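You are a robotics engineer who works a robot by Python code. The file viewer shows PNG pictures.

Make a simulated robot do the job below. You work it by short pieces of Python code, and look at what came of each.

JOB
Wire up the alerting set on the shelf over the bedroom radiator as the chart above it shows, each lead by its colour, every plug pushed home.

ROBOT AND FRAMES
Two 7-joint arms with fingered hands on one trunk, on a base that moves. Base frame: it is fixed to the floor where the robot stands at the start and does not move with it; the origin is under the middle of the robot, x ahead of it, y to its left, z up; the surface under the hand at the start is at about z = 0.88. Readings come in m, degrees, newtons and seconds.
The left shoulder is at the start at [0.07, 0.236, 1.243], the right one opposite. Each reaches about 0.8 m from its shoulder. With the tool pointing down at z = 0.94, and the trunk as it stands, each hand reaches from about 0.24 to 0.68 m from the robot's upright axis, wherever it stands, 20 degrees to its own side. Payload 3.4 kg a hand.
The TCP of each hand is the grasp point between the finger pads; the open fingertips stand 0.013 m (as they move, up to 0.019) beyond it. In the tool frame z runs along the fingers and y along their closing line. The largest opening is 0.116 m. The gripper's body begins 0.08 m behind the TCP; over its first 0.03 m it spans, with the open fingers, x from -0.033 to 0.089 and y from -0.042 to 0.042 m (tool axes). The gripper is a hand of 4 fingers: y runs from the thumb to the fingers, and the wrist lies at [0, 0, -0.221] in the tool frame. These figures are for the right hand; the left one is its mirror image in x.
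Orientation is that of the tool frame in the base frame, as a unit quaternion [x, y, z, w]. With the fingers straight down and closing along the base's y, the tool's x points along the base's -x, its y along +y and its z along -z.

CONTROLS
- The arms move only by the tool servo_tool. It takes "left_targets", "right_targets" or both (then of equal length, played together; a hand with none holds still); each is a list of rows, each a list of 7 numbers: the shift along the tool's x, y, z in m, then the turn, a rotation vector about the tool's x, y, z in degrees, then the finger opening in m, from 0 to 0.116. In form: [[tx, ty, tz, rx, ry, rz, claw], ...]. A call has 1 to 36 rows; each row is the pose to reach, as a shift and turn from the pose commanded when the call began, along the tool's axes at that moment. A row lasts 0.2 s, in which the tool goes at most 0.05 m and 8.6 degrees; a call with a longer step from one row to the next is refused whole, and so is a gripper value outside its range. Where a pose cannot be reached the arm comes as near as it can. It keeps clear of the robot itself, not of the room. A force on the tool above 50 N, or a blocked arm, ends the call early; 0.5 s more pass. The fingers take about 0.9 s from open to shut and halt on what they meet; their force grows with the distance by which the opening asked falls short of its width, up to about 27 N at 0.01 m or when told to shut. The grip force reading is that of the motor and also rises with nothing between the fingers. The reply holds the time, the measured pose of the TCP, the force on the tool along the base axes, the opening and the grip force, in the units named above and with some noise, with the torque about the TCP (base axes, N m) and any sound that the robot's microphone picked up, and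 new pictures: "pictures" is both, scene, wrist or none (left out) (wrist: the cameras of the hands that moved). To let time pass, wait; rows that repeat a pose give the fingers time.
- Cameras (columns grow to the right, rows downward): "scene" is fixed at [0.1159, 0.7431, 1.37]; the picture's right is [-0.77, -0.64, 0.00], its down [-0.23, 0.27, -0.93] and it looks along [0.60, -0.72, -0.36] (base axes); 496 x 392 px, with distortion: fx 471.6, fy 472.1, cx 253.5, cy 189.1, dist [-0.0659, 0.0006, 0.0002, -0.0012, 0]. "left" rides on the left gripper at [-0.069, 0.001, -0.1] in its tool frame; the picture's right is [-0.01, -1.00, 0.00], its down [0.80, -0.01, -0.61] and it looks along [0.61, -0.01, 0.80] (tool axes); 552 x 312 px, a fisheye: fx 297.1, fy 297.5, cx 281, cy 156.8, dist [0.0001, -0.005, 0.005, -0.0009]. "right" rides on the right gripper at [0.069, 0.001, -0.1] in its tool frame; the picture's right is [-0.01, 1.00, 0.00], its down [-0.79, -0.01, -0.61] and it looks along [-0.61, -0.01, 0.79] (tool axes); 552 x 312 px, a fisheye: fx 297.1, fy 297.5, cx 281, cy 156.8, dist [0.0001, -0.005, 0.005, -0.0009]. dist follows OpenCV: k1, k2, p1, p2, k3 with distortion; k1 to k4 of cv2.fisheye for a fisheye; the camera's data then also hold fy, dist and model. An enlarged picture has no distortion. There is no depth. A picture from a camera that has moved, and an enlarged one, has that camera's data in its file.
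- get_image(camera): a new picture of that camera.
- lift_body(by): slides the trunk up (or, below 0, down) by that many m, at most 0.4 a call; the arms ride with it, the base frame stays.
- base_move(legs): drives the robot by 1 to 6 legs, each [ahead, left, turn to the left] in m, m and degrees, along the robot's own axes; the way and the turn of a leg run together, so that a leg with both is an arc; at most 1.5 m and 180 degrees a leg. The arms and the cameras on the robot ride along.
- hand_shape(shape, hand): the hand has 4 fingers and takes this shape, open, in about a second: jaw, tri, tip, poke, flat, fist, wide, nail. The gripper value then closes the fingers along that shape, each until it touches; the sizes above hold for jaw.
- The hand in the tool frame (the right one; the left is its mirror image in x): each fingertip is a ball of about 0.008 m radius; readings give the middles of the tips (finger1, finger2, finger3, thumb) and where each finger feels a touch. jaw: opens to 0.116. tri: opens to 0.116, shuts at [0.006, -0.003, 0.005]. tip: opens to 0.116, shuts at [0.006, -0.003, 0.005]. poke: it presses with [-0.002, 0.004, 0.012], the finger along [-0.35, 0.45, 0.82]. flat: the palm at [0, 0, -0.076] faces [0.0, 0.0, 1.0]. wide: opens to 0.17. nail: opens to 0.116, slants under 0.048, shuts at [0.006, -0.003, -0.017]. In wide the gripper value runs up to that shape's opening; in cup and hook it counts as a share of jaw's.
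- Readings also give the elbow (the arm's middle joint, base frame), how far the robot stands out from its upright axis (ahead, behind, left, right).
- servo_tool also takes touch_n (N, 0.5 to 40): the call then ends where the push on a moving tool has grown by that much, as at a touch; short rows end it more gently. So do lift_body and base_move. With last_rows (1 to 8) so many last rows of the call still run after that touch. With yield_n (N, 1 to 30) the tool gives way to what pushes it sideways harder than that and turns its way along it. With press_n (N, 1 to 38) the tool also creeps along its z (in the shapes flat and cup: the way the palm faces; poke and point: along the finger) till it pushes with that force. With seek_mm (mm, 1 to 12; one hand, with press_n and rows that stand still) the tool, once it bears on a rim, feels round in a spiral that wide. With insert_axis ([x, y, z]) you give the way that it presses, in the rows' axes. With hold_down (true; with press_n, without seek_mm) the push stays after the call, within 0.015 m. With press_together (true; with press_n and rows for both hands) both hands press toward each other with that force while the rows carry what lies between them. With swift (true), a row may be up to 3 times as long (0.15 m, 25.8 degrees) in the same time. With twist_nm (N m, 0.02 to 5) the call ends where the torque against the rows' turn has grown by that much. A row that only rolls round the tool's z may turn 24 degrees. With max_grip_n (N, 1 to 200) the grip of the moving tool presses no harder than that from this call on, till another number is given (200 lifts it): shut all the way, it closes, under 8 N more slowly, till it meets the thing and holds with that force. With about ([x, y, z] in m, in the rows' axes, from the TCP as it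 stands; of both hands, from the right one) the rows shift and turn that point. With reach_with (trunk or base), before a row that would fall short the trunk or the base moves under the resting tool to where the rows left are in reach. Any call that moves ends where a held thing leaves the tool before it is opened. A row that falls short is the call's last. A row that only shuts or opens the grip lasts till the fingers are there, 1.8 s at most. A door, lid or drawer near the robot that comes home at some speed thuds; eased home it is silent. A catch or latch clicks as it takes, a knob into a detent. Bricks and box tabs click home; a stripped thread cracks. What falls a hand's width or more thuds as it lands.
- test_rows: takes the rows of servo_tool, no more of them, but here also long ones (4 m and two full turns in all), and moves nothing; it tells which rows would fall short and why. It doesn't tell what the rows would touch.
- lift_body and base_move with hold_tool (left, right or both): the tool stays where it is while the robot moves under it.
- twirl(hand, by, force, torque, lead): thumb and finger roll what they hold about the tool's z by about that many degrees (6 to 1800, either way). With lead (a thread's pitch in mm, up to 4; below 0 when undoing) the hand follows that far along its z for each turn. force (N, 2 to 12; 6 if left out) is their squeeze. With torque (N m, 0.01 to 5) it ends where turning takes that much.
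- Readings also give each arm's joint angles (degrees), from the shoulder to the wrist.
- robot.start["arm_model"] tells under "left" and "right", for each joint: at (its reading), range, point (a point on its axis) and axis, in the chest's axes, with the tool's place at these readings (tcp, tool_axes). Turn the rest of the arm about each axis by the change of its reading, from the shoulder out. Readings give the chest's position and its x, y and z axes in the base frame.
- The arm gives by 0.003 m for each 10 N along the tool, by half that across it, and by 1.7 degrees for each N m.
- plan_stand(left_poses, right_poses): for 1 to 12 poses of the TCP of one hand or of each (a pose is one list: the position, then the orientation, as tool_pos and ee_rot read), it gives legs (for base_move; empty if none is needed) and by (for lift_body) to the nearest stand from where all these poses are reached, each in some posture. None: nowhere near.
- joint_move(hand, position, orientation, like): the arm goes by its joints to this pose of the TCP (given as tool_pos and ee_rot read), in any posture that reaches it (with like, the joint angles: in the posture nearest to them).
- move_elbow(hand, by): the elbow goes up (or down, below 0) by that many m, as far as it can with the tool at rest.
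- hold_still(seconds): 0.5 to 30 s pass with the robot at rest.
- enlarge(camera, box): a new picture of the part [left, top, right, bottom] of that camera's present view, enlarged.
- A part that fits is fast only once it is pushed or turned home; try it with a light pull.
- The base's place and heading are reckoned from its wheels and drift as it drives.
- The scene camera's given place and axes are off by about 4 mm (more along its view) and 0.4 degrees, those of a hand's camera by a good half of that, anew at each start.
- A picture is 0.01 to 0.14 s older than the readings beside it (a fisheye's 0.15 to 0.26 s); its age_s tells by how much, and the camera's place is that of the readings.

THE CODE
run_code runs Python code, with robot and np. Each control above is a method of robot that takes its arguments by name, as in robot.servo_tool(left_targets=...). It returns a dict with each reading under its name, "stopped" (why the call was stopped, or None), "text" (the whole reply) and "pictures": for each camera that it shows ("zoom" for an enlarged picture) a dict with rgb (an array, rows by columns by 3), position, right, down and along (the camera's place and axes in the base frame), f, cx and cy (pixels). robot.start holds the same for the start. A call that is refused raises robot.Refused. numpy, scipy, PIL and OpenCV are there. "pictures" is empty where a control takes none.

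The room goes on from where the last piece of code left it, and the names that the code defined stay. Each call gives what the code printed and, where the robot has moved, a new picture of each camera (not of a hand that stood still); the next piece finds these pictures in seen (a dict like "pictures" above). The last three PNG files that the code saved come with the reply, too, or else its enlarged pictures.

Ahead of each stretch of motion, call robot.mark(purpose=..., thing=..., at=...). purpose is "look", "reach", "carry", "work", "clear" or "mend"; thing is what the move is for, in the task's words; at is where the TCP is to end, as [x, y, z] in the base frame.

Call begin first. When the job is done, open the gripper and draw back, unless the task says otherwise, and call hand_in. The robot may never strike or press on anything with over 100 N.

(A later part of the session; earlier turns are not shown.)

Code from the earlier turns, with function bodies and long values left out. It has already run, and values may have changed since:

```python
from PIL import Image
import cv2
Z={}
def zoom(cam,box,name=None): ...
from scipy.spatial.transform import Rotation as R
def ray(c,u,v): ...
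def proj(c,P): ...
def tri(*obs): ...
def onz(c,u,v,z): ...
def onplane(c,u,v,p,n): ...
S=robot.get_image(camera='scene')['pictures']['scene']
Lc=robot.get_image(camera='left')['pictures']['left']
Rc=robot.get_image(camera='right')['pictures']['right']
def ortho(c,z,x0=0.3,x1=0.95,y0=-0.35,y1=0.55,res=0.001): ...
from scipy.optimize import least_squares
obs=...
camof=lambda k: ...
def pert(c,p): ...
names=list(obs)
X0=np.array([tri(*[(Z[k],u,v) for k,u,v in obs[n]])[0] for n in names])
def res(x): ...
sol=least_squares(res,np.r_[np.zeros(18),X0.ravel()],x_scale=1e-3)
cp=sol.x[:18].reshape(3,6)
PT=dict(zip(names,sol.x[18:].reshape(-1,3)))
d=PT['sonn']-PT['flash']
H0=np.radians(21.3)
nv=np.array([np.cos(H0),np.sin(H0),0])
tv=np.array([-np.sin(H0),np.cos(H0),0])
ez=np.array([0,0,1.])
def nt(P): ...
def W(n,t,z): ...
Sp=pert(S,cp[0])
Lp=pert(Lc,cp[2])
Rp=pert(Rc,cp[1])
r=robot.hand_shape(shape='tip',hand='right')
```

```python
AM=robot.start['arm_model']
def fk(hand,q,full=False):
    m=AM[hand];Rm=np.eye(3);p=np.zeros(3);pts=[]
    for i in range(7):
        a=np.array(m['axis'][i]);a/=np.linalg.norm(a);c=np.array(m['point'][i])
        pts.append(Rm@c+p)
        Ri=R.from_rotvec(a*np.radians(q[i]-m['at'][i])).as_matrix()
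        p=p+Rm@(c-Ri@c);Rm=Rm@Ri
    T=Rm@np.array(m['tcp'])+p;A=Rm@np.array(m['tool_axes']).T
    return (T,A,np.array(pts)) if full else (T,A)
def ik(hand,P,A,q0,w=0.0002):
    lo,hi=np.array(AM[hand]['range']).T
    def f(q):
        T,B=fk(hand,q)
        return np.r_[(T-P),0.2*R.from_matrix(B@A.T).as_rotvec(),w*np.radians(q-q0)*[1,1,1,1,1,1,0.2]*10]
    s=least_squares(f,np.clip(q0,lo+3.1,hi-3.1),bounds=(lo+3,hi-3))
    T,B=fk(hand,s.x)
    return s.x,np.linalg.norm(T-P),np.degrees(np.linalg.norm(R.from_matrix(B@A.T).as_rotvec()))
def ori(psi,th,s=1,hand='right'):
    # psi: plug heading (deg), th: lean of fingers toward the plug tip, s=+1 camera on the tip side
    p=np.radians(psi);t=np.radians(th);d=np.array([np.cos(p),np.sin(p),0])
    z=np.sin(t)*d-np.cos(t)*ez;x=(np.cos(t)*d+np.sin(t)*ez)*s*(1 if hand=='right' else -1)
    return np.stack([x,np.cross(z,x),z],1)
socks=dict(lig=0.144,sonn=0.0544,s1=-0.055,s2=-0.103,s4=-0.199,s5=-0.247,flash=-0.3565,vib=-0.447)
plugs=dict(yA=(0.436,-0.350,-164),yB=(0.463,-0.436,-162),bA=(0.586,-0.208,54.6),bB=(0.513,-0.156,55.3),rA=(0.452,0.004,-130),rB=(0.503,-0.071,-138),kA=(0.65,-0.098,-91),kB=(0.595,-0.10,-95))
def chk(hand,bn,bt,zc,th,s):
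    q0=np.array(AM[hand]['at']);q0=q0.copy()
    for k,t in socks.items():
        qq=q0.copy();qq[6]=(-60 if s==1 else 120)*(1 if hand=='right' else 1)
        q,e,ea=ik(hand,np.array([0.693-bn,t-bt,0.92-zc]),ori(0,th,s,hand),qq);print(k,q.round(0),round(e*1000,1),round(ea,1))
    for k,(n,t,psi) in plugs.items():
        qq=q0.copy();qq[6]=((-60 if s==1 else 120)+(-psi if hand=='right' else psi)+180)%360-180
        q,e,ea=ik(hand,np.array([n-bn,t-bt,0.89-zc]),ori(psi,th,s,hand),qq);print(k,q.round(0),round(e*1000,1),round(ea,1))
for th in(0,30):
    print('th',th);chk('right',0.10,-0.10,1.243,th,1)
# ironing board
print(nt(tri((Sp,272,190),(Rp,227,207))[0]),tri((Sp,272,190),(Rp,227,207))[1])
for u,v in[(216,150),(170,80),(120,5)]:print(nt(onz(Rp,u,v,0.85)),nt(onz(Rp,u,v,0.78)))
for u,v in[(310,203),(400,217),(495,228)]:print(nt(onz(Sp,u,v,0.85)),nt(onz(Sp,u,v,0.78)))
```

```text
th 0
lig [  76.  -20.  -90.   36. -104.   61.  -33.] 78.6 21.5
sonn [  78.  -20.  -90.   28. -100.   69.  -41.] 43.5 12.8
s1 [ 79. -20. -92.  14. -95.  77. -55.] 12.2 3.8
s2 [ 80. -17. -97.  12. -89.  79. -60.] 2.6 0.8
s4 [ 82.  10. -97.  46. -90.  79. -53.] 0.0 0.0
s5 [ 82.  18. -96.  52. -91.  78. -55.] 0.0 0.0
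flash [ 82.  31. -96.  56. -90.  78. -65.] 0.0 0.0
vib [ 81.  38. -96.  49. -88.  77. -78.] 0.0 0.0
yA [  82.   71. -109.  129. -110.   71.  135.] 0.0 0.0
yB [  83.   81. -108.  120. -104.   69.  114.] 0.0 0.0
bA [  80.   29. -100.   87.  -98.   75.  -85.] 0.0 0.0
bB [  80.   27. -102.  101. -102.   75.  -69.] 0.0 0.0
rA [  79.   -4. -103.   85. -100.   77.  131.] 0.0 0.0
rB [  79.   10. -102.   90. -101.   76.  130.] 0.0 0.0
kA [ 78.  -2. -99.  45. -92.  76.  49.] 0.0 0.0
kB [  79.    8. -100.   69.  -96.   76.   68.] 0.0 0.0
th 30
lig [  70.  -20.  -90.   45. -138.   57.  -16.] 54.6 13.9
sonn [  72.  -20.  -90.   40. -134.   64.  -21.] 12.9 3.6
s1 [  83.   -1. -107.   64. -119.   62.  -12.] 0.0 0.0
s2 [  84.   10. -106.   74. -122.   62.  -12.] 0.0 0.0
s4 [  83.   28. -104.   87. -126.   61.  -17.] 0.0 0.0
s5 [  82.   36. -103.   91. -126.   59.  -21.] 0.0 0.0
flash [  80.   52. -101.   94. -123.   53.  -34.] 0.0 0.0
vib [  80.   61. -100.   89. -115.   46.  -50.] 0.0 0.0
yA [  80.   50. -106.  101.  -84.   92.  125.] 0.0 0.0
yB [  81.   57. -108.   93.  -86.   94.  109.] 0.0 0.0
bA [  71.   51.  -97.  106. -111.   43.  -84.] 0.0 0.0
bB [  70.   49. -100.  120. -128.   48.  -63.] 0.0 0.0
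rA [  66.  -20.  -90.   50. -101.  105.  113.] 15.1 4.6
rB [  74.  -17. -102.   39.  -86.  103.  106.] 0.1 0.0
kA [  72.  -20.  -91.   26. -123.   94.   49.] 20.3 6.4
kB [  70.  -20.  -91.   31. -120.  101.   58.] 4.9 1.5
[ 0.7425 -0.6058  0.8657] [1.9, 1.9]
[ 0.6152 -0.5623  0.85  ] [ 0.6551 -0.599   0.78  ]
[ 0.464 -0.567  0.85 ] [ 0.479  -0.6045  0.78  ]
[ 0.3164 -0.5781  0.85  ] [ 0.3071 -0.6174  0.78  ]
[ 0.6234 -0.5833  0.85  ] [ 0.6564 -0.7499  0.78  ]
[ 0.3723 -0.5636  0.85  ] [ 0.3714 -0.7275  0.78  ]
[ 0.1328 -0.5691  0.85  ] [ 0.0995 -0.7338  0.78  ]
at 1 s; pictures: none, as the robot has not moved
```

```python
print('chart corner',nt(tri((Sp,231,150),(Rp,338,272))[0]))
x0,y0,h0=r['robot x, y, heading']
goal=W(0.09,-0.125,0);th=np.radians(21.3-h0)
dxy=R.from_euler('z',-h0,degrees=True).apply(goal-[x0,y0,0])[:2]
M=np.array([[np.sin(th),-(1-np.cos(th))],[1-np.cos(th),np.sin(th)]])/th
v=np.linalg.solve(M,dxy);print(goal,v)
robot.mark(purpose='reach',thing='yellow lead plug',at=[0.534,-0.168,0.893])
r=robot.base_move(legs=[[float(v[0]),float(v[1]),float(np.degrees(th))]])
print(r['text'])
Lc2=robot.get_image(camera='left')['pictures']['left']
Rc2=robot.get_image(camera='right')['pictures']['right']
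Image.fromarray(cv2.resize(np.ascontiguousarray(Lc2['rgb']),None,fx=2,fy=2,interpolation=cv2.INTER_CUBIC)).save('L2.png')
Image.fromarray(cv2.resize(np.ascontiguousarray(Rc2['rgb']),None,fx=2,fy=2,interpolation=cv2.INTER_CUBIC)).save('R2.png')
```

```text
chart corner [ 0.7933 -0.4092  1.0363]
[ 0.1293 -0.0838  0.    ] [ 0.1161 -0.1052]
time_s: 3.2
left_tool_pos: [0.5549, 0.2819, 1.1953]
left_ee_rot: [-0.185, 0.983, 0.0, -0.001]
left_contact_force: [0.0, -0.3, -1.2]
left_torque: [0.0, -0.01, -0.07]
left_opening: 0.1155
left_grip_force: 0.1
left_shape: jaw
left_fingertips: [[-0.0189, 0.0664, 0.005], [0.019, 0.0662, 0.0058], [0.0187, -0.0662, 0.0053], [-0.019, -0.0651, 0.0056]]
left_joint angles: [106.7, 34.0, -83.1, 76.4, -79.9, 108.8, -45.2]
left_elbow: [0.2744, 0.3704, 1.3176]
right_tool_pos: [0.6985, -0.0532, 1.1765]
right_ee_rot: [-0.184, 0.983, 0.0, 0.0]
right_contact_force: [-0.5, 0.2, 0.4]
right_torque: [-0.02, 0.01, 0.0]
right_opening: 0.1159
right_grip_force: 0.0
right_shape: tip
right_fingertips: [[0.0191, 0.0667, 0.006], [-0.0195, 0.0662, 0.0051], [-0.0194, -0.0662, 0.004], [0.0196, -0.0657, 0.0049]]
right_joint angles: [106.6, 33.0, -86.9, 74.7, -79.5, 105.2, 133.5]
right_elbow: [0.5454, -0.3063, 1.3139]
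trunk travel left (down, up): [-0.75, 0.19]
robot x, y, heading: [0.1315, -0.0789, 21.3]
stands out: [0.623, 0.263, 0.435, 0.427]
chest position: [0.1329, -0.0782, 1.2435]
chest axes: [[0.9315, 0.3637, -0.0027], [-0.3637, 0.9315, -0.0002], [0.0025, 0.0012, 1.0]]
at 3 s; pictures: scene, right, left, L2.png, R2.png
```

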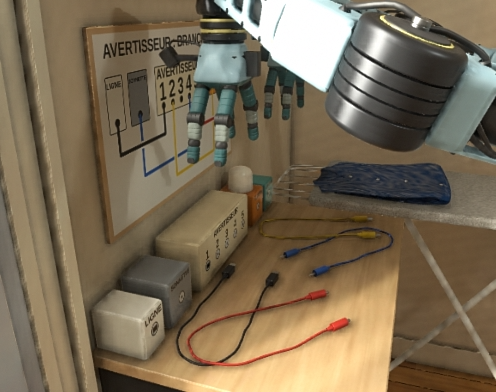

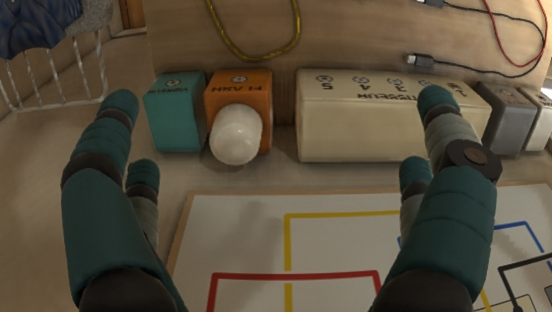

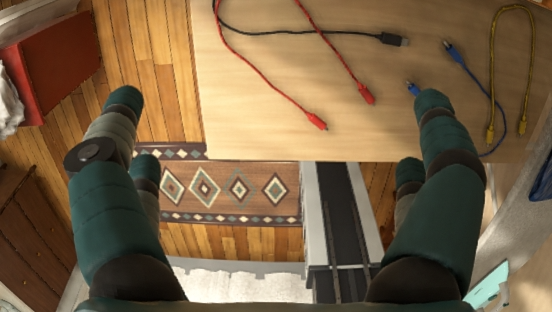

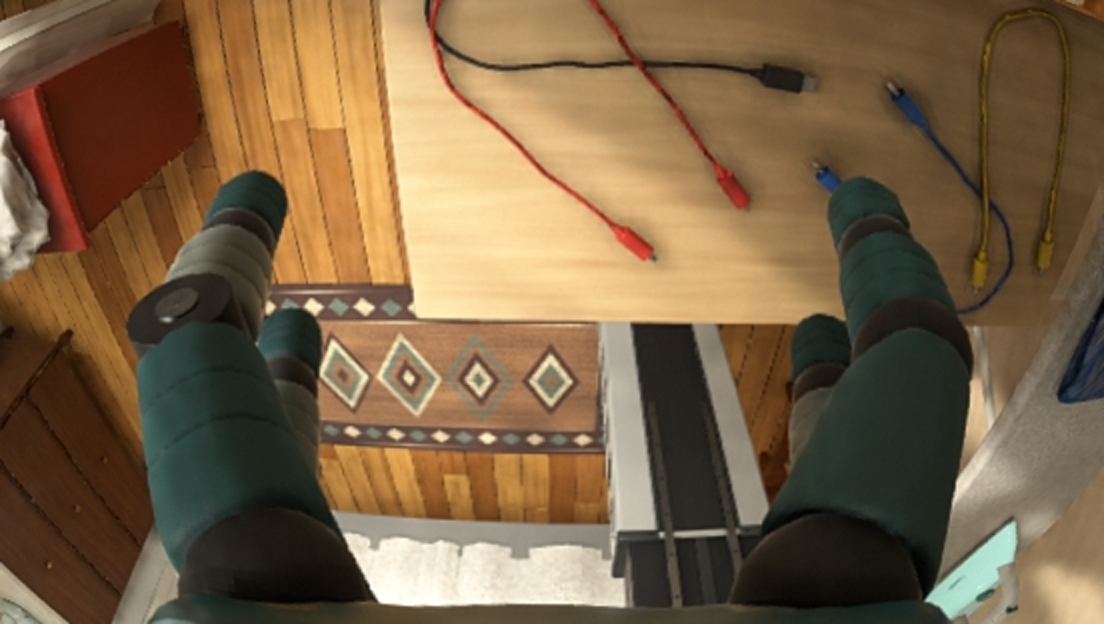

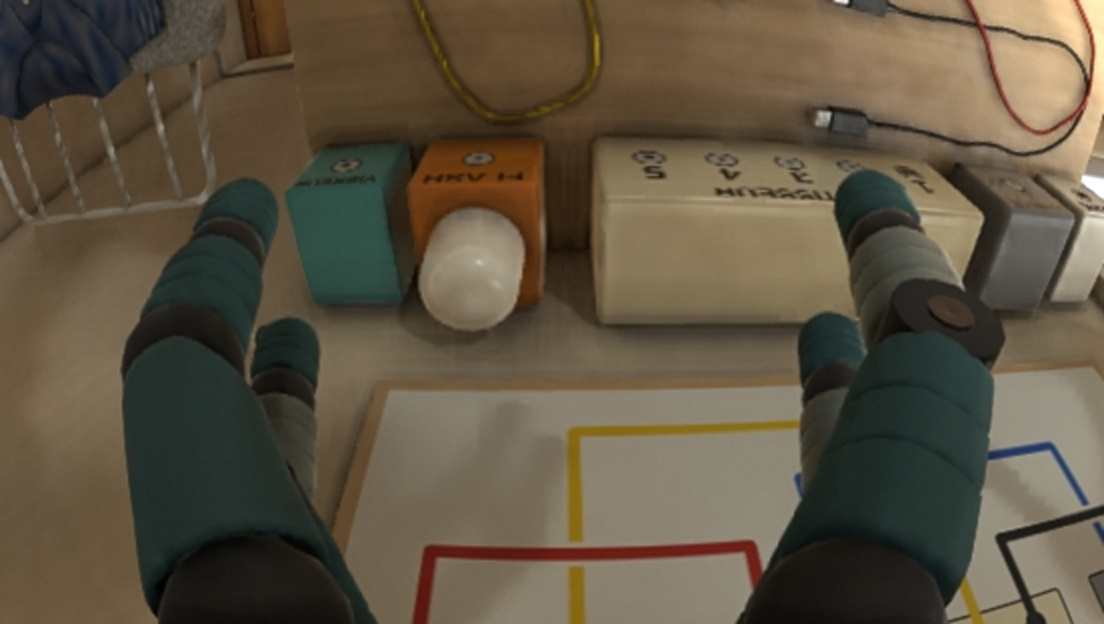

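```python
g=robot.get_image(camera='right');print([k for k in g.keys()]);print(g['text'][:600])
for i in range(4):
    c=robot.get_image(camera='right')['pictures']['right'];print(c['position'],c['along'],c['right'])
def overlay(z,P,name,labels=None):
    im=np.ascontiguousarray(z['rgb']).copy()
    for i,p in enumerate(np.atleast_2d(P)):
        u,v=proj(z,p)
        if abs(u)<5000 and abs(v)<5000:
            cv2.drawMarker(im,(int(round(u)),int(round(v))),(0,255,0),cv2.MARKER_CROSS,9,1)
            if labels:cv2.putText(im,labels[i],(int(u)+5,int(v)-5),0,0.35,(0,255,255),1)
    Image.fromarray(im).save(name)
SK={k:W(0.7064,t,0.921) for k,t in socks.items()}
allP=np.array(list(PT.values())+list(SK.values()))
z=zoom('right',[150,50,270,110],'r4');overlay(z,allP,'a.png')
z=zoom('right',[310,40,450,110],'r5');overlay(z,allP,'b.png')
z=zoom('left',[290,20,470,140],'l2');overlay(z,allP,'c.png')
```

```text
['stopped', 'text', 'taken', 'pictures']
taken
[ 0.6334 -0.0764  1.2775] [ 0.5673  0.2141 -0.7951] [-0.3536  0.9354 -0.0004]
[ 0.6334 -0.0764  1.2775] [ 0.5673  0.2141 -0.7951] [-0.3536  0.9354 -0.0004]
[ 0.6334 -0.0764  1.2775] [ 0.5673  0.2141 -0.7951] [-0.3536  0.9354 -0.0004]
[ 0.6334 -0.0764  1.2775] [ 0.5673  0.2141 -0.7951] [-0.3536  0.9354 -0.0004]
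at 3 s; pictures: a.png, b.png, c.png
```

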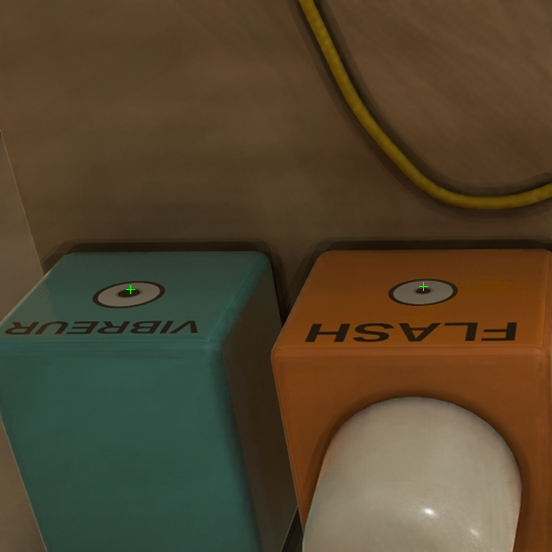

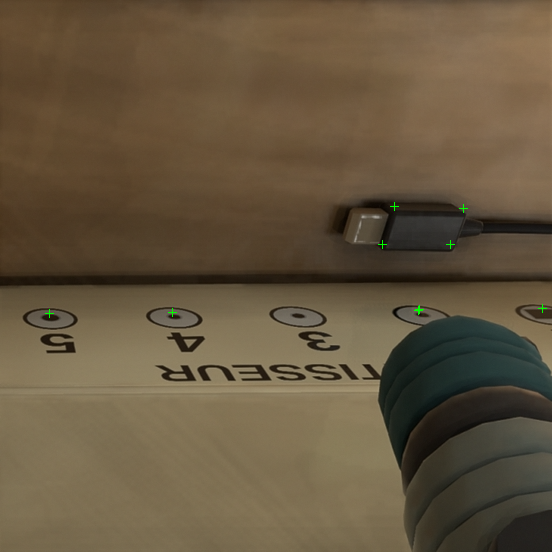

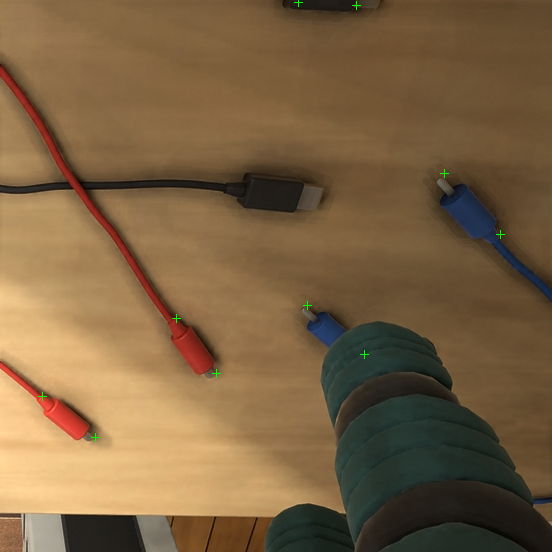

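```python
from scipy.spatial.transform import Slerp
RS=np.stack([nv,tv,ez],1)   # shelf frame -> base
ST={'r':r};OPEN={'right':0.116,'left':0.116}
def pose(hand,r=None):
    r=r or ST['r']
    return RS.T@np.array(r[hand+'_tool_pos']),RS.T@R.from_quat(r[hand+'_ee_rot']).as_matrix()
def show(r,hand):
    P,A=pose(hand,r)
    print('t',r['time_s'],'stopped',r['stopped'],'|',hand,'P',P,'z',A[:,2].round(3),'y',A[:,1].round(3),'F',(RS.T@np.array(r[hand+'_contact_force'])).round(1),'T',(RS.T@np.array(r[hand+'_torque'])).round(2),'open',r[hand+'_opening'],'grip',r[hand+'_grip_force'])
    print('   tips',r[hand+'_fingertips'],'q',r[hand+'_joint angles'],'chest z',r['chest position'][2])
    extra=[l for l in r['text'].split('\n') if not l.split(':')[0] in('time_s','trunk travel left (down, up)','robot x, y, heading','stands out','chest position','chest axes') and not any(l.startswith(h+'_'+k) for h in('left','right') for k in('tool_pos','ee_rot','contact_force','torque','opening','grip_force','shape','fingertips','joint angles','elbow'))]
    if extra:print('   ',extra)
def mkpath(hand,wps,step=0.04,astep=8.0,start=None,smooth=0.8):
    P0,A0=start or pose(hand)
    Ps=[P0]+[np.array(w[0],float) for w in wps];As=[A0]+[w[1] for w in wps];Os=[OPEN[hand]]+[w[2] for w in wps]
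    s=[0]
    for i in range(1,len(Ps)):
        s.append(s[-1]+max(np.linalg.norm(Ps[i]-Ps[i-1])/step,np.degrees(R.from_matrix(As[i]@As[i-1].T).magnitude())/astep,abs(Os[i]-Os[i-1])/0.025,0.05))
    s=np.array(s);L=s[-1];sl=Slerp(s,R.from_matrix(np.array(As)));Ps=np.array(Ps)
    def pos(x):return np.array([np.interp(x,s,Ps[:,k]) for k in range(3)])
    N=int(np.ceil(L+1.0));w=np.ones(N)
    if N>2:w[0]=0.55;w[-1]=0.45
    u=np.cumsum(w)/w.sum()*L;out=[]
    for x in u:
        x=min(x,L);h=min(smooth,x,L-x)
        p=np.mean([pos(x+k*h) for k in np.linspace(-1,1,9)],0)
        out.append((p,sl(x).as_matrix(),float(np.interp(x,s,Os))))
    return out
def torows(hand,path,start=None):
    P0,A0=start or pose(hand)
    return [[*map(float,A0.T@(p-P0)),*map(float,np.degrees(R.from_matrix(A0.T@A).as_rotvec())),float(np.clip(o,0,0.116))] for p,A,o in path]
def test(hand,wps,**k):
    rows=torows(hand,mkpath(hand,wps,**k));t=robot.test_rows(**{hand+'_targets':rows[:36]});print(len(rows),'rows:',t['text'][:600])
def go(hand,wps,step=0.04,astep=8.0,quiet=False,**kw):
    path=mkpath(hand,wps,step,astep)
    assert len(path)<=36,len(path)
    r=robot.servo_tool(**{hand+'_targets':torows(hand,path)},**kw);ST['r']=r;OPEN[hand]=path[-1][2]
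    if not quiet:show(r,hand)
    return r
def mark(purpose,thing,p):robot.mark(purpose=purpose,thing=thing,at=[float(x) for x in RS@np.array(p)])
print(pose('right'),pose('left'))
wp=[([0.50,-0.345,1.02],ori(-170,0,1),0.04)]
test('right',wp)
mark('reach','yellow lead plug',[0.436,-0.35,0.893])
r=go('right',wp)
```

```text
(array([ 0.6315, -0.3033,  1.1765]), array([[-1.    ,  0.0017,  0.    ],
       [ 0.0017,  1.    ,  0.    ],
       [ 0.    ,  0.    , -1.    ]])) (array([0.6194, 0.0611, 1.1953]), array([[-1.    , -0.0003, -0.002 ],
       [-0.0003,  1.    ,  0.0004],
       [ 0.002 ,  0.0004, -1.    ]]))
7 rows: every row is in reach
right fingertips at the last pose, as now bent (base frame): [[0.539, -0.094, 1.015], [0.572, -0.074, 1.015], [0.641, -0.187, 1.015], [0.608, -0.206, 1.015]]
t 5.9 stopped None | right P [ 0.4989 -0.345   1.0217] z [-0.005 -0.006 -1.   ] y [-0.174  0.985 -0.005] F [0.  0.1 0.1] T [0.03 0.01 0.  ] open 0.0392 grip 0.1
   tips [[0.019, 0.0274, 0.0047], [-0.0193, 0.0272, 0.0054], [-0.0193, -0.0279, 0.0044], [0.0195, -0.0284, 0.0047]] q [92.1, 62.6, -92.1, 121.2, -89.4, 89.6, 138.7] chest z 1.2429
    ["right joints allow a turn about the tool's z of: [30.0, -310.0]"]
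at 6 s; pictures: scene, right
```

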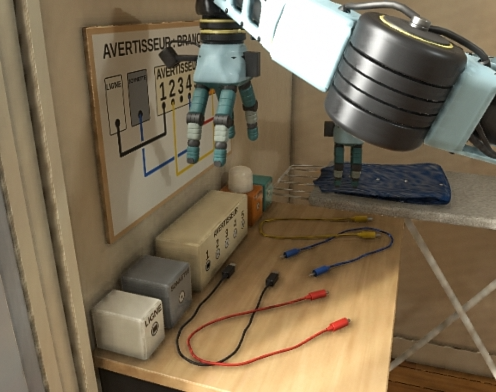

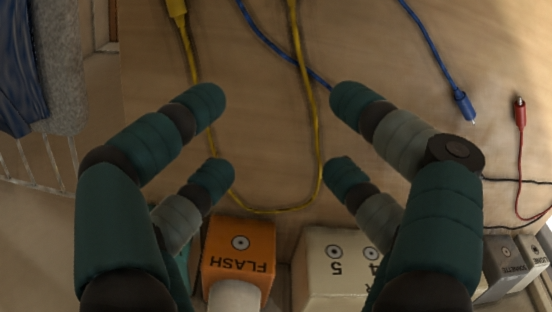

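```python
def torows(hand,path,start=None):
    P0,A0=start or pose(hand);rows=[];prev=np.zeros(3)
    for p,A,o in path:
        rv=R.from_matrix(A0.T@A).as_rotvec();a=np.linalg.norm(rv)
        if a>1e-6:
            c=[rv,rv/a*(a-2*np.pi),rv/a*(a+2*np.pi)];rv=min(c,key=lambda x:np.linalg.norm(x-prev))
        prev=rv
        rows.append([*map(float,A0.T@(p-P0)),*map(float,np.degrees(rv)),float(np.clip(o,0,0.116))])
    return rows
def O(psi,hand='right',th=0):return ori(psi,th,-1,hand)
def dv(psi):return np.array([np.cos(np.radians(psi)),np.sin(np.radians(psi)),0])
def sc(c):
    d=dict(c)
    for a in('position','right','down','along'):d[a]=RS.T@np.array(c[a])
    return d
PN={k:nt(v) for k,v in PT.items()}
P=PN['yA_neck']+0.003*dv(196);P[2]=0.945
wp=[([0.48,-0.344,0.99],O(100),0.036),(P,O(196),0.032)]
test('right',wp,astep=13)
mark('reach','yellow lead plug',[P[0],P[1],0.894])
r=go('right',wp,astep=13,swift=True)
```

```text
16 rows: every row is in reach
right fingertips at the last pose, as now bent (base frame): [[0.585, -0.164, 0.938], [0.555, -0.187, 0.938], [0.521, -0.142, 0.938], [0.551, -0.119, 0.939]]
t 9.7 stopped None | right P [ 0.461  -0.3439  0.9441] z [ 0.006  0.006 -1.   ] y [ 0.28  -0.96  -0.004] F [-0.7  0.6  0. ] T [-0.02 -0.    0.01] open 0.0322 grip 0.1
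   tips [[0.0184, 0.0236, 0.005], [-0.0187, 0.0241, 0.0052], [-0.0191, -0.0243, 0.0054], [0.0183, -0.0238, 0.0048]] q [87.2, 66.3, -102.8, 128.5, -100.9, 78.3, -42.8] chest z 1.2425
    ["right joints allow a turn about the tool's z of: [210.0, -130.0]"]
at 10 s; pictures: scene, right
```

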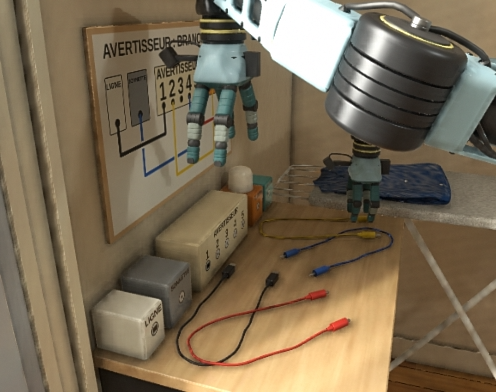

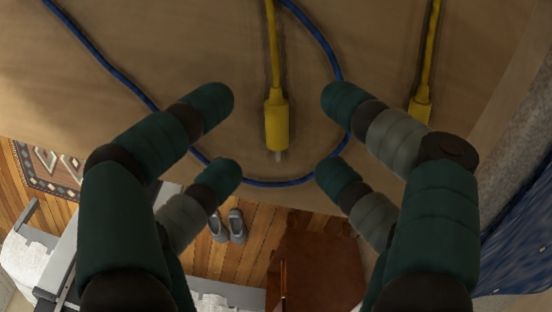

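```python
def zs(cam,box,name=None):
    z=sc(zoom(cam,box));
    if name:Z[name]=z
    return z
z=zs('right',[232,70,322,170],'p1')
z2=zs('scene',[340,195,400,250],'p1s')
Rn=sc(seen['right'])
Image.fromarray(ortho(Rn,0.885,0.33,0.6,-0.5,-0.2,0.0004)).save('a.png')
Image.fromarray(z['rgb']).save('b.png');Image.fromarray(z2['rgb']).save('c.png')
print(proj(z,PN['yA_tip']),proj(z,PN['yA_neck']))
```

```text
[296.0008 492.3843] [292.4682  82.8248]
at 10 s; pictures: a.png, b.png, c.png
```

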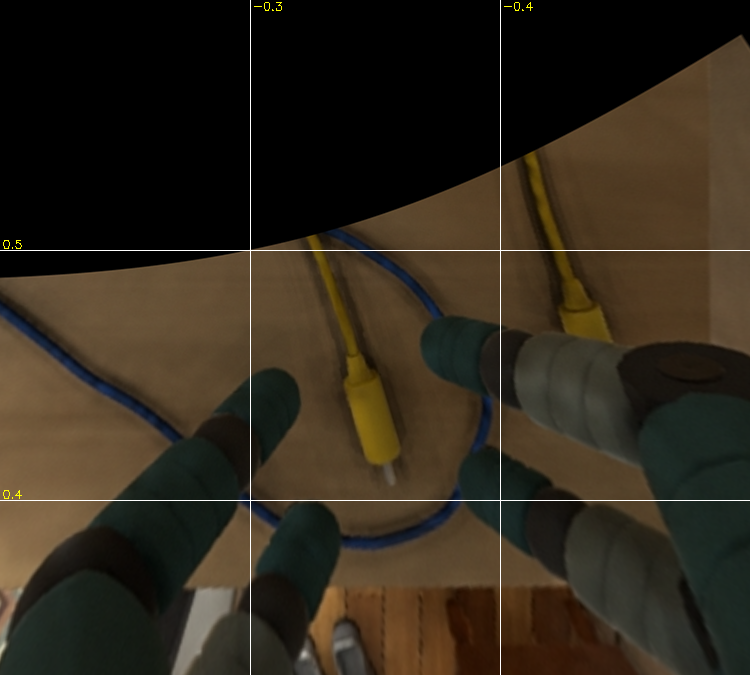

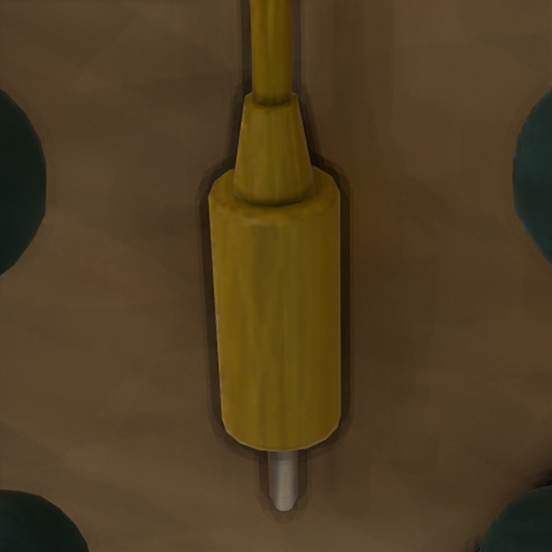

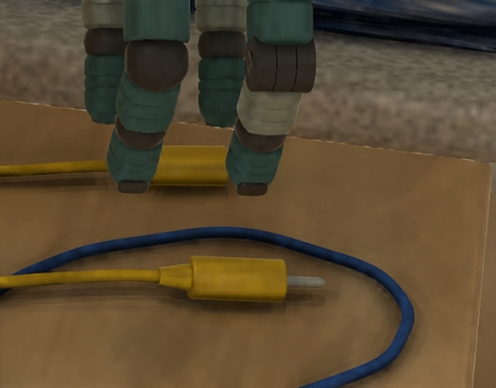

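```python
P,A=pose('right')
tips=np.array([P+A@np.array(t) for t in r['right_fingertips']])
z3=zs('right',[180,60,380,215],'p1w')
im=z3['rgb'].copy()
for t in tips:
    u,v=proj(z3,t);dd=(t-z3['position'])@z3['along'];cv2.circle(im,(int(round(u)),int(round(v))),int(0.008/dd*z3['f']),(0,255,0),1);print(u,v,0.008/dd*z3['f'])
Image.fromarray(cv2.resize(im,None,fx=2,fy=2,interpolation=cv2.INTER_CUBIC)).save('a.png')
a=onz(z,284,505,0.8875);b=onz(z,271,97,0.8875);print(a,b,np.linalg.norm(a-b),np.degrees(np.arctan2(*(a-b)[[1,0]])))
print(PN['yA_tip'],PN['yA_neck'])
```

```text
435.08254785628696 168.70321775318556 53.85129791702755
413.65116085747195 360.3014234470192 44.82876588242112
143.1436392060662 363.28117945704946 44.608109643175155
116.27420997717189 172.68648167117448 53.77289226490523
[ 0.4083 -0.3569  0.8875] [ 0.4599 -0.3413  0.8875] 0.05390133964851241 -163.14698708577498
[ 0.4103 -0.3579  0.8871] [ 0.4621 -0.343   0.8879]
at 10 s; pictures: a.png
```

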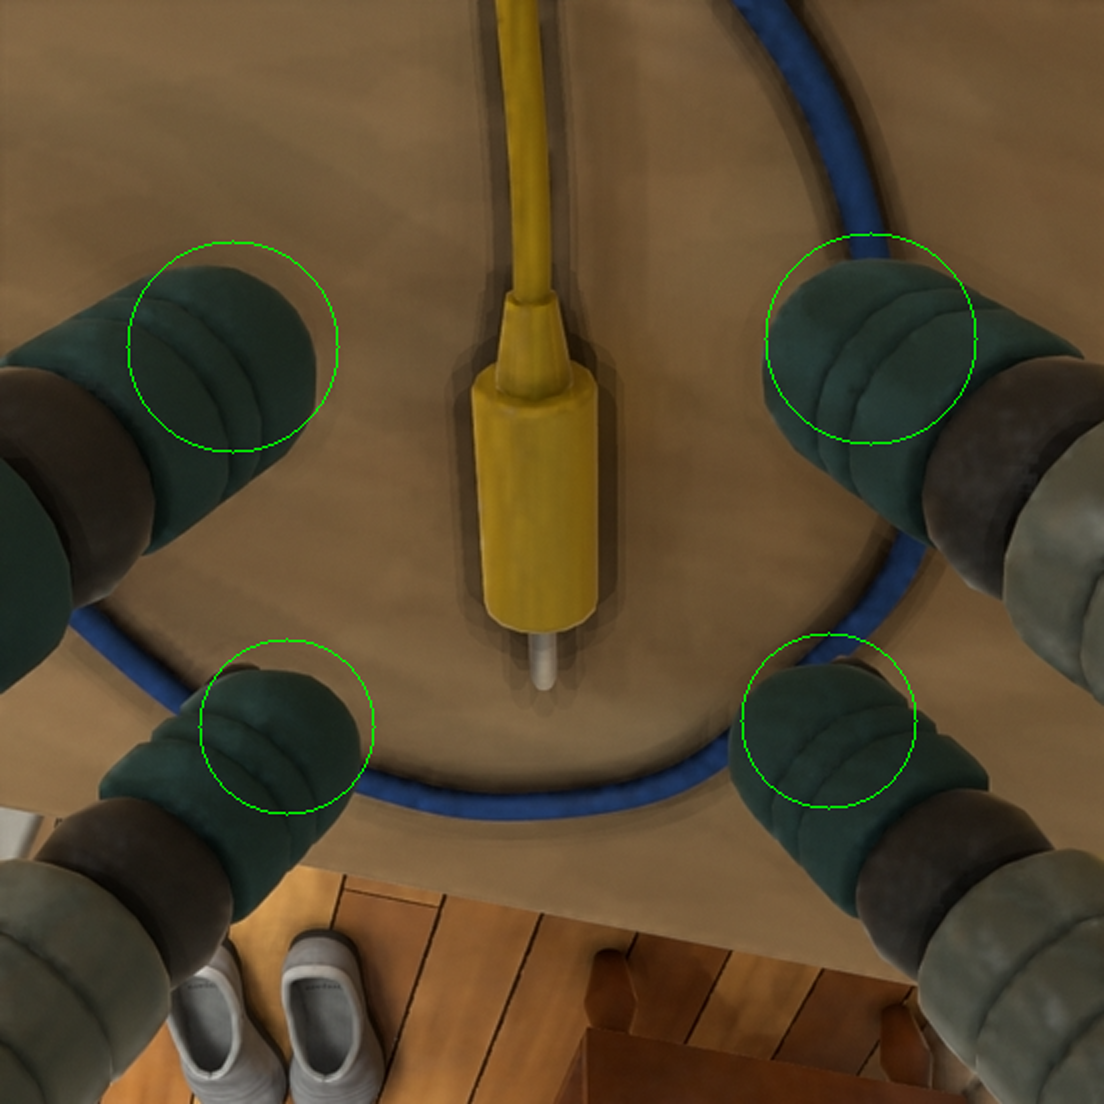

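```python
neck=np.array([0.4621,-0.3420,0.8875]);psi=196.7
Pg=neck+0.003*dv(psi)
mark('reach','yellow lead plug',[Pg[0],Pg[1],0.894])
r=go('right',[([Pg[0],Pg[1],0.902],O(psi),0.028)],step=0.02)
r=go('right',[([Pg[0],Pg[1],0.890],O(psi),0.028)],step=0.002,touch_n=2.5)
z=zs('right',[200,90,360,230],'p2')
```

```text
t 10.9 stopped None | right P [ 0.4571 -0.342   0.9017] z [-0.006  0.004 -1.   ] y [ 0.28  -0.96  -0.006] F [ 0.8 -0.8  0. ] T [-0.03 -0.01  0.04] open 0.0281 grip 0.0
   tips [[0.0194, 0.0214, 0.0045], [-0.0192, 0.0213, 0.005], [-0.0185, -0.0222, 0.004], [0.0184, -0.0213, 0.0056]] q [82.2, 63.9, -105.4, 125.5, -106.1, 73.9, -42.0] chest z 1.2425
    ["right joints allow a turn about the tool's z of: [210.0, -130.0]"]
t 12.6 stopped stopped in row 6 (right hand): the force on the tool changed by as much as was asked; the commanded pose now lies on the row's line, as far along as the tool got | right P [ 0.458  -0.3445  0.8941] z [-0.002 -0.002 -1.   ] y [ 0.288 -0.957  0.001] F [ 0.7  0.1 -0.3] T [-0.03  0.01  0.02] open 0.0282 grip 0.0
   tips [[0.0194, 0.0214, 0.0045], [-0.0192, 0.0213, 0.005], [-0.0185, -0.0222, 0.004], [0.0184, -0.0213, 0.0056]] q [81.4, 63.4, -105.8, 124.6, -107.3, 73.3, -42.3] chest z 1.2424
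    ["right joints allow a turn about the tool's z of: [210.0, -130.0]", "stopped in row 6 (right hand): the force on the tool changed by as much as was asked; the commanded pose now lies on the row's line, as far along as the tool got"]
at 13 s; pictures: scene, right, 051_zoom.png
```

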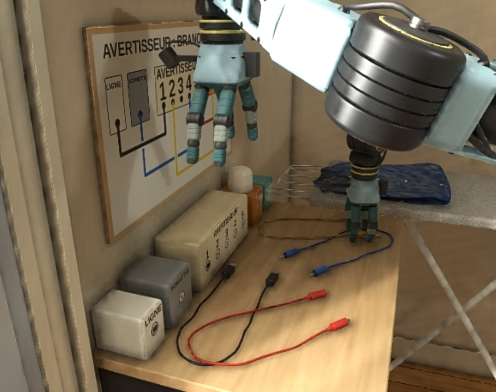

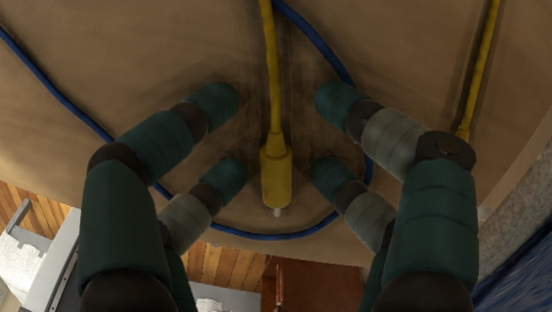

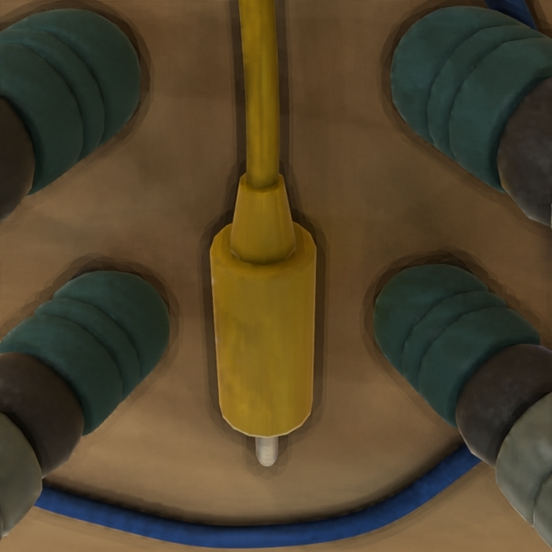

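```python
CMD={'right':(np.array([0.4585,-0.3440,0.8941]),O(196.7)),'left':pose('left')}
def send(hand,path,quiet=False,alpha=0.25,**kw):
    assert len(path)<=36,len(path)
    r=robot.servo_tool(**{hand+'_targets':torows(hand,path,CMD[hand])},**kw);ST['r']=r;OPEN[hand]=path[-1][2]
    Pm,Am=pose(hand);Pc,Ac=path[-1][0],path[-1][1]
    if r['stopped'] or 'press_n' in kw or 'yield_n' in kw:
        CMD[hand]=(Pm,(R.from_rotvec(0.4*R.from_matrix(Am@Ac.T).as_rotvec())*R.from_matrix(Ac)).as_matrix() if R.from_matrix(Am@Ac.T).magnitude()<0.03 else Am)
    else:
        CMD[hand]=(Pc+alpha*(Pm-Pc),(R.from_rotvec(alpha*R.from_matrix(Am@Ac.T).as_rotvec())*R.from_matrix(Ac)).as_matrix())
    if not quiet:
        show(r,hand);print('   meas-cmd mm',((Pm-Pc)*1000).round(1),'deg',np.degrees(R.from_matrix(Am@Ac.T).as_rotvec()).round(2))
    return r
def go(hand,wps,step=0.04,astep=8.0,**kw):
    return send(hand,mkpath(hand,wps,step,astep,start=CMD[hand]),**kw)
P,A=CMD['right']
r=send('right',[(P+[0,0,0.0004],A,0.016),(P+[0,0,0.0004],A,0.004),(P+[0,0,0.0004],A,0.004)])
Pgrasp=pose('right')
z=zs('right',[200,90,360,230],'p3')
mark('carry','yellow lead plug',[0.66,-0.3565,0.928])
P,A=CMD['right']
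r=go('right',[(P+[0,0,0.035],A,0.004)],step=0.015)
z=zs('right',[200,90,360,230],'p4')
z2=zs('scene',[335,195,395,250],'p4s')
```

```text
t 14.7 stopped None | right P [ 0.4577 -0.3444  0.8946] z [-0.002 -0.004 -1.   ] y [ 0.288 -0.957  0.003] F [-0.6  0.9  0.7] T [-0.02  0.04 -0.01] open 0.0093 grip 14.5
   tips [[0.0186, 0.0073, 0.0016], [-0.0192, 0.0111, 0.0031], [-0.0189, -0.0119, 0.0038], [0.0194, -0.0086, 0.0029]] q [81.4, 63.3, -105.8, 124.6, -107.2, 73.4, -42.3] chest z 1.2425
    ['left_mean force: [-0.01, -0.08, 0.08]', 'right_mean force: [0.33, -0.12, 0.55]', 'right_touch: [-, [-0.0189, 0.0063, 0.0052], [-0.0194, -0.007, 0.0055], -]', "right joints allow a turn about the tool's z of: [210.0, -130.0]"]
   meas-cmd mm [-0.8 -0.4  0.1] deg [-0.22  0.12  0.07]
t 16.1 stopped None | right P [ 0.4604 -0.3433  0.93  ] z [-0.002 -0.004 -1.   ] y [ 0.288 -0.957  0.003] F [ 0.4  0.2 -0.9] T [-0.01  0.    0.01] open 0.0087 grip 13.0
   tips [[0.0186, 0.0073, 0.0016], [-0.0192, 0.0111, 0.0031], [-0.019, -0.0122, 0.0048], [0.0194, -0.0086, 0.0029]] q [84.7, 65.2, -102.7, 127.5, -102.8, 77.8, -42.7] chest z 1.2425
    ['right_touch: [-, [-0.0176, 0.0062, 0.0064], [-0.0186, -0.0071, 0.0059], -]', "right joints allow a turn about the tool's z of: [210.0, -130.0]"]
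   meas-cmd mm [2.2 0.8 0.5] deg [-0.17  0.09  0.05]
at 16 s; pictures: scene, right, 054_zoom.png, 056_zoom.png, 057_zoom.png
```

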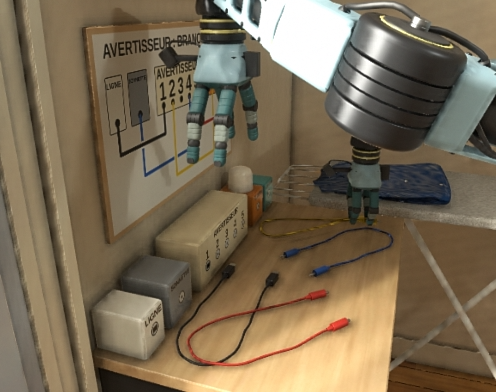

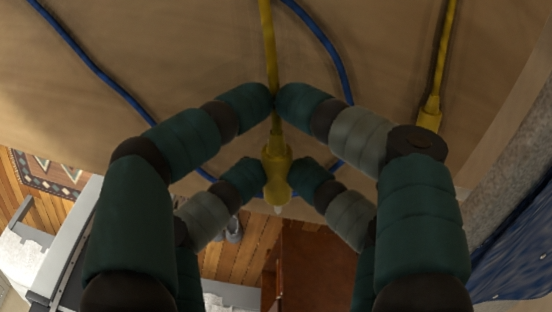

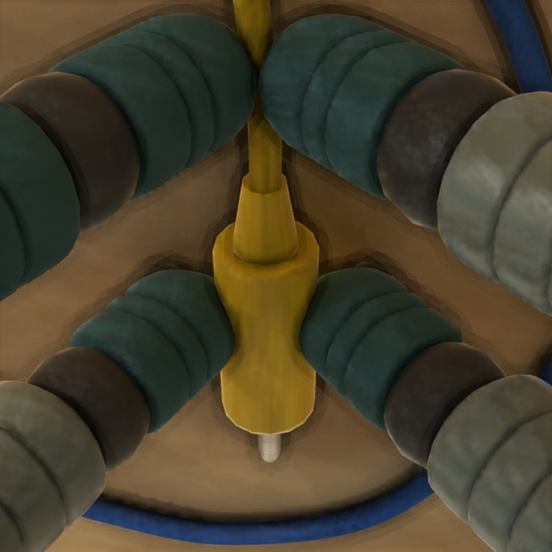

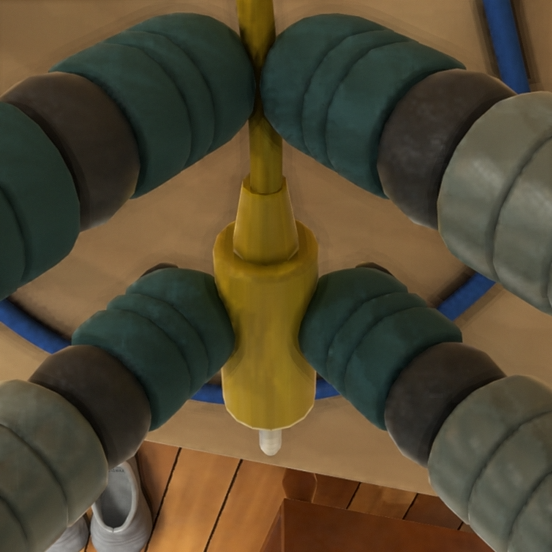

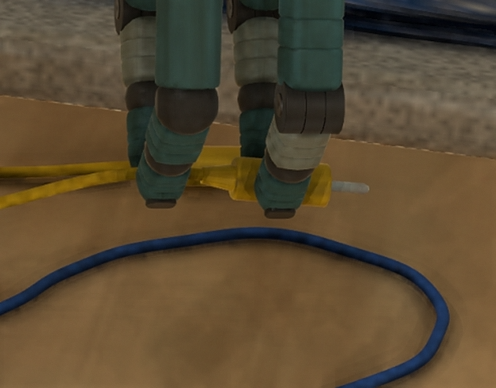

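```python
wp=[([0.50,-0.315,0.968],O(135),0.004),([0.555,-0.315,0.962],O(55),0.004),([0.615,-0.352,0.936],O(3),0.004),([0.638,-0.3565,0.9295],O(0),0.004)]
rows=torows('right',mkpath('right',wp,0.03,8.2,start=CMD['right']),CMD['right']);print(len(rows),robot.test_rows(right_targets=rows)['text'][:200])
mark('carry','yellow lead plug to FLASH',wp[-1][0])
r=go('right',wp,step=0.03,astep=8.2)
z=zs('right',[220,125,340,255],'i1')
z2=zs('scene',[238,180,298,227],'i1s')
```

```text
26 every row is in reach
right fingertips at the last pose, as now bent (base frame): [[0.703, -0.099, 0.928], [0.737, -0.082, 0.926], [0.745, -0.103, 0.925], [0.709, -0.114, 0.927]]
t 22.0 stopped None | right P [ 0.6376 -0.3546  0.9317] z [ 0.004 -0.001 -1.   ] y [-0.002  1.    -0.001] F [-0.5  0.1  0.2] T [ 0.01 -0.04  0.  ] open 0.0086 grip 12.8
   tips [[0.0186, 0.0073, 0.0016], [-0.0192, 0.0111, 0.0031], [-0.019, -0.0122, 0.0048], [0.0184, -0.0095, 0.003]] q [80.8, 41.7, -92.5, 79.7, -95.6, 80.1, 128.5] chest z 1.2433
    ['right_touch: [-, [-0.0181, 0.0062, 0.0053], [-0.0184, -0.0066, 0.0062], -]', "right joints allow a turn about the tool's z of: [40.0, -300.0]"]
   meas-cmd mm [-0.4  1.9  2.2] deg [-0.04 -0.23  0.13]
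at 22 s; pictures: scene, right, 061_zoom.png, 062_zoom.png
```

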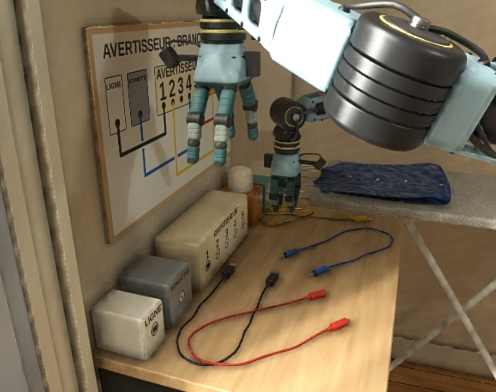

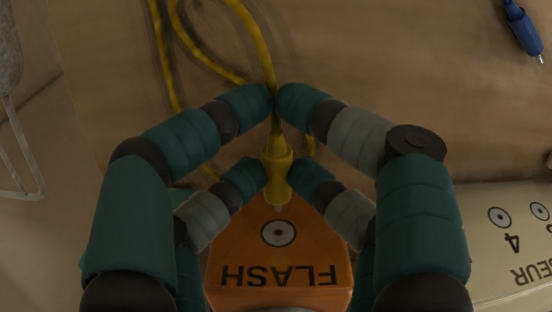

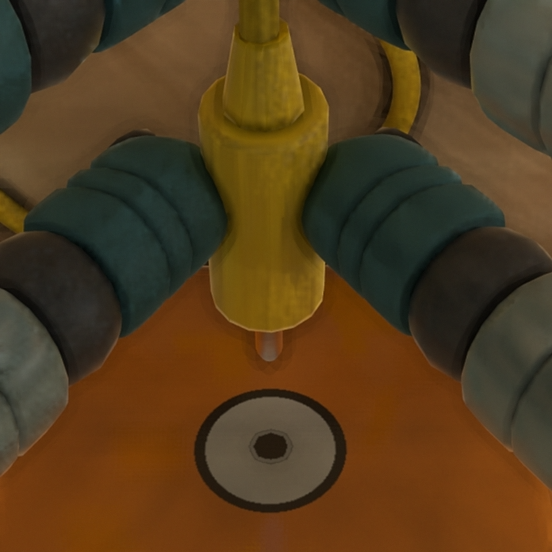

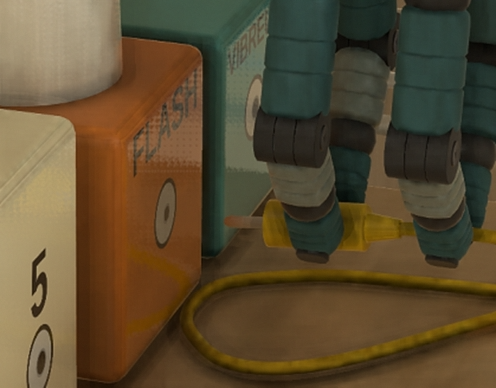

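```python
def sS(z):  # scene zoom (shelf frame) with the fitted correction
    d=dict(z);Rm=RS.T@R.from_rotvec(cp[0,3:]).as_matrix()@RS
    d['position']=z['position']+RS.T@cp[0,:3]
    for a in('right','down','along'):d[a]=Rm@z[a]
    return d
def align(zw,zc,sock,tip,neck):
    zc=sS(zc)
    S_,e1=tri((zw,*sock[0]),(zc,*sock[1]));T_,e2=tri((zw,*tip[0]),(zc,*tip[1]));N_,e3=tri((zw,*neck[0]),(zc,*neck[1]))
    d=T_-N_;L=np.linalg.norm(d);P,A=pose('right')
    print('sock',S_,e1,'\ntip',T_,e2,'\nneck',N_,e3,'\nlen %.4f yaw %.1f pitch %.1f'%(L,np.degrees(np.arctan2(d[1],d[0])),np.degrees(np.arcsin(d[2]/L))),'sock-tip mm',((S_-T_)*1000).round(1))
    return S_,T_,N_
S_,T_,N_=align(Z['i1'],Z['i1s'],((270,446),(165,213)),((269,357),(224,221)),((260,30),(401,230)))
P,A=pose('right');print('tip in tool',A.T@(T_-P),'neck',A.T@(N_-P))
# on the shelf, just gripped
Pq,Aq=Pgrasp
for nm,uv in(('tip',(270,457)),('neck',(265,183))):
    X=onz(Z['p3'],*uv,0.8875);print(nm,X,Aq.T@(X-Pq))
```

```text
sock [ 0.7075 -0.3571  0.922 ] [1.5, 1.5] 
tip [ 0.6893 -0.357   0.9218] [1.4, 1.4] 
neck [ 0.636  -0.3575  0.9256] [1.3, 1.3] 
len 0.0534 yaw 0.5 pitch -4.1 sock-tip mm [18.2 -0.   0.2]
tip in tool [-0.0516 -0.0025  0.0101] neck [ 0.0017 -0.0028  0.0061]
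tip [ 0.4078 -0.3578  0.8875] [-0.0516 -0.0016  0.0073]
neck [ 0.4587 -0.3426  0.8875] [ 0.0015 -0.0014  0.0071]
at 22 s; pictures: none, as the robot has not moved
```

```python
def nudge(hand,tip,dtip,pitch=0,yaw=0,roll=0,step=0.008,**kw):
    # move the held plug's tip by dtip, raising its nose by pitch and turning by yaw (deg)
    Pm,Am=pose(hand);Pc,Ac=CMD[hand]
    Rm=(R.from_euler('z',yaw,degrees=True)*R.from_euler('y',-pitch,degrees=True)*R.from_euler('x',roll,degrees=True)).as_matrix()
    Pn=tip+np.array(dtip)+Rm@(Pm-tip)
    return go(hand,[(Pc+(Pn-Pm),Rm@Ac,OPEN[hand])],step=step,astep=3,**kw)
mark('work','yellow lead plug into FLASH',[0.670,-0.3546,0.928])
r=nudge('right',T_,[0.014,0,0.0002],pitch=4.0,yaw=-0.3)
z=zs('right',[240,165,320,245],'i1')
z2=zs('scene',[243,185,293,225],'i1s')
```

```text
t 23.0 stopped None | right P [ 0.6529 -0.3538  0.9267] z [ 0.071  0.001 -0.997] y [0.003 1.    0.001] F [-0.2  0.2 -0.5] T [-0.01 -0.04  0.  ] open 0.0086 grip 12.3
   tips [[0.0186, 0.0073, 0.0016], [-0.0192, 0.0111, 0.0031], [-0.019, -0.0122, 0.0048], [0.0184, -0.0095, 0.003]] q [80.4, 41.8, -92.5, 80.1, -98.3, 76.6, 129.8] chest z 1.2446
    ['right_touch: [-, [-0.0179, 0.0063, 0.007], [-0.0185, -0.0071, 0.0061], -]', "right joints allow a turn about the tool's z of: [40.0, -300.0]"]
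   meas-cmd mm [1.5 1.9 0.1] deg [ 0.07 -0.04  0.08]
at 23 s; pictures: scene, right, 065_zoom.png, 066_zoom.png
```

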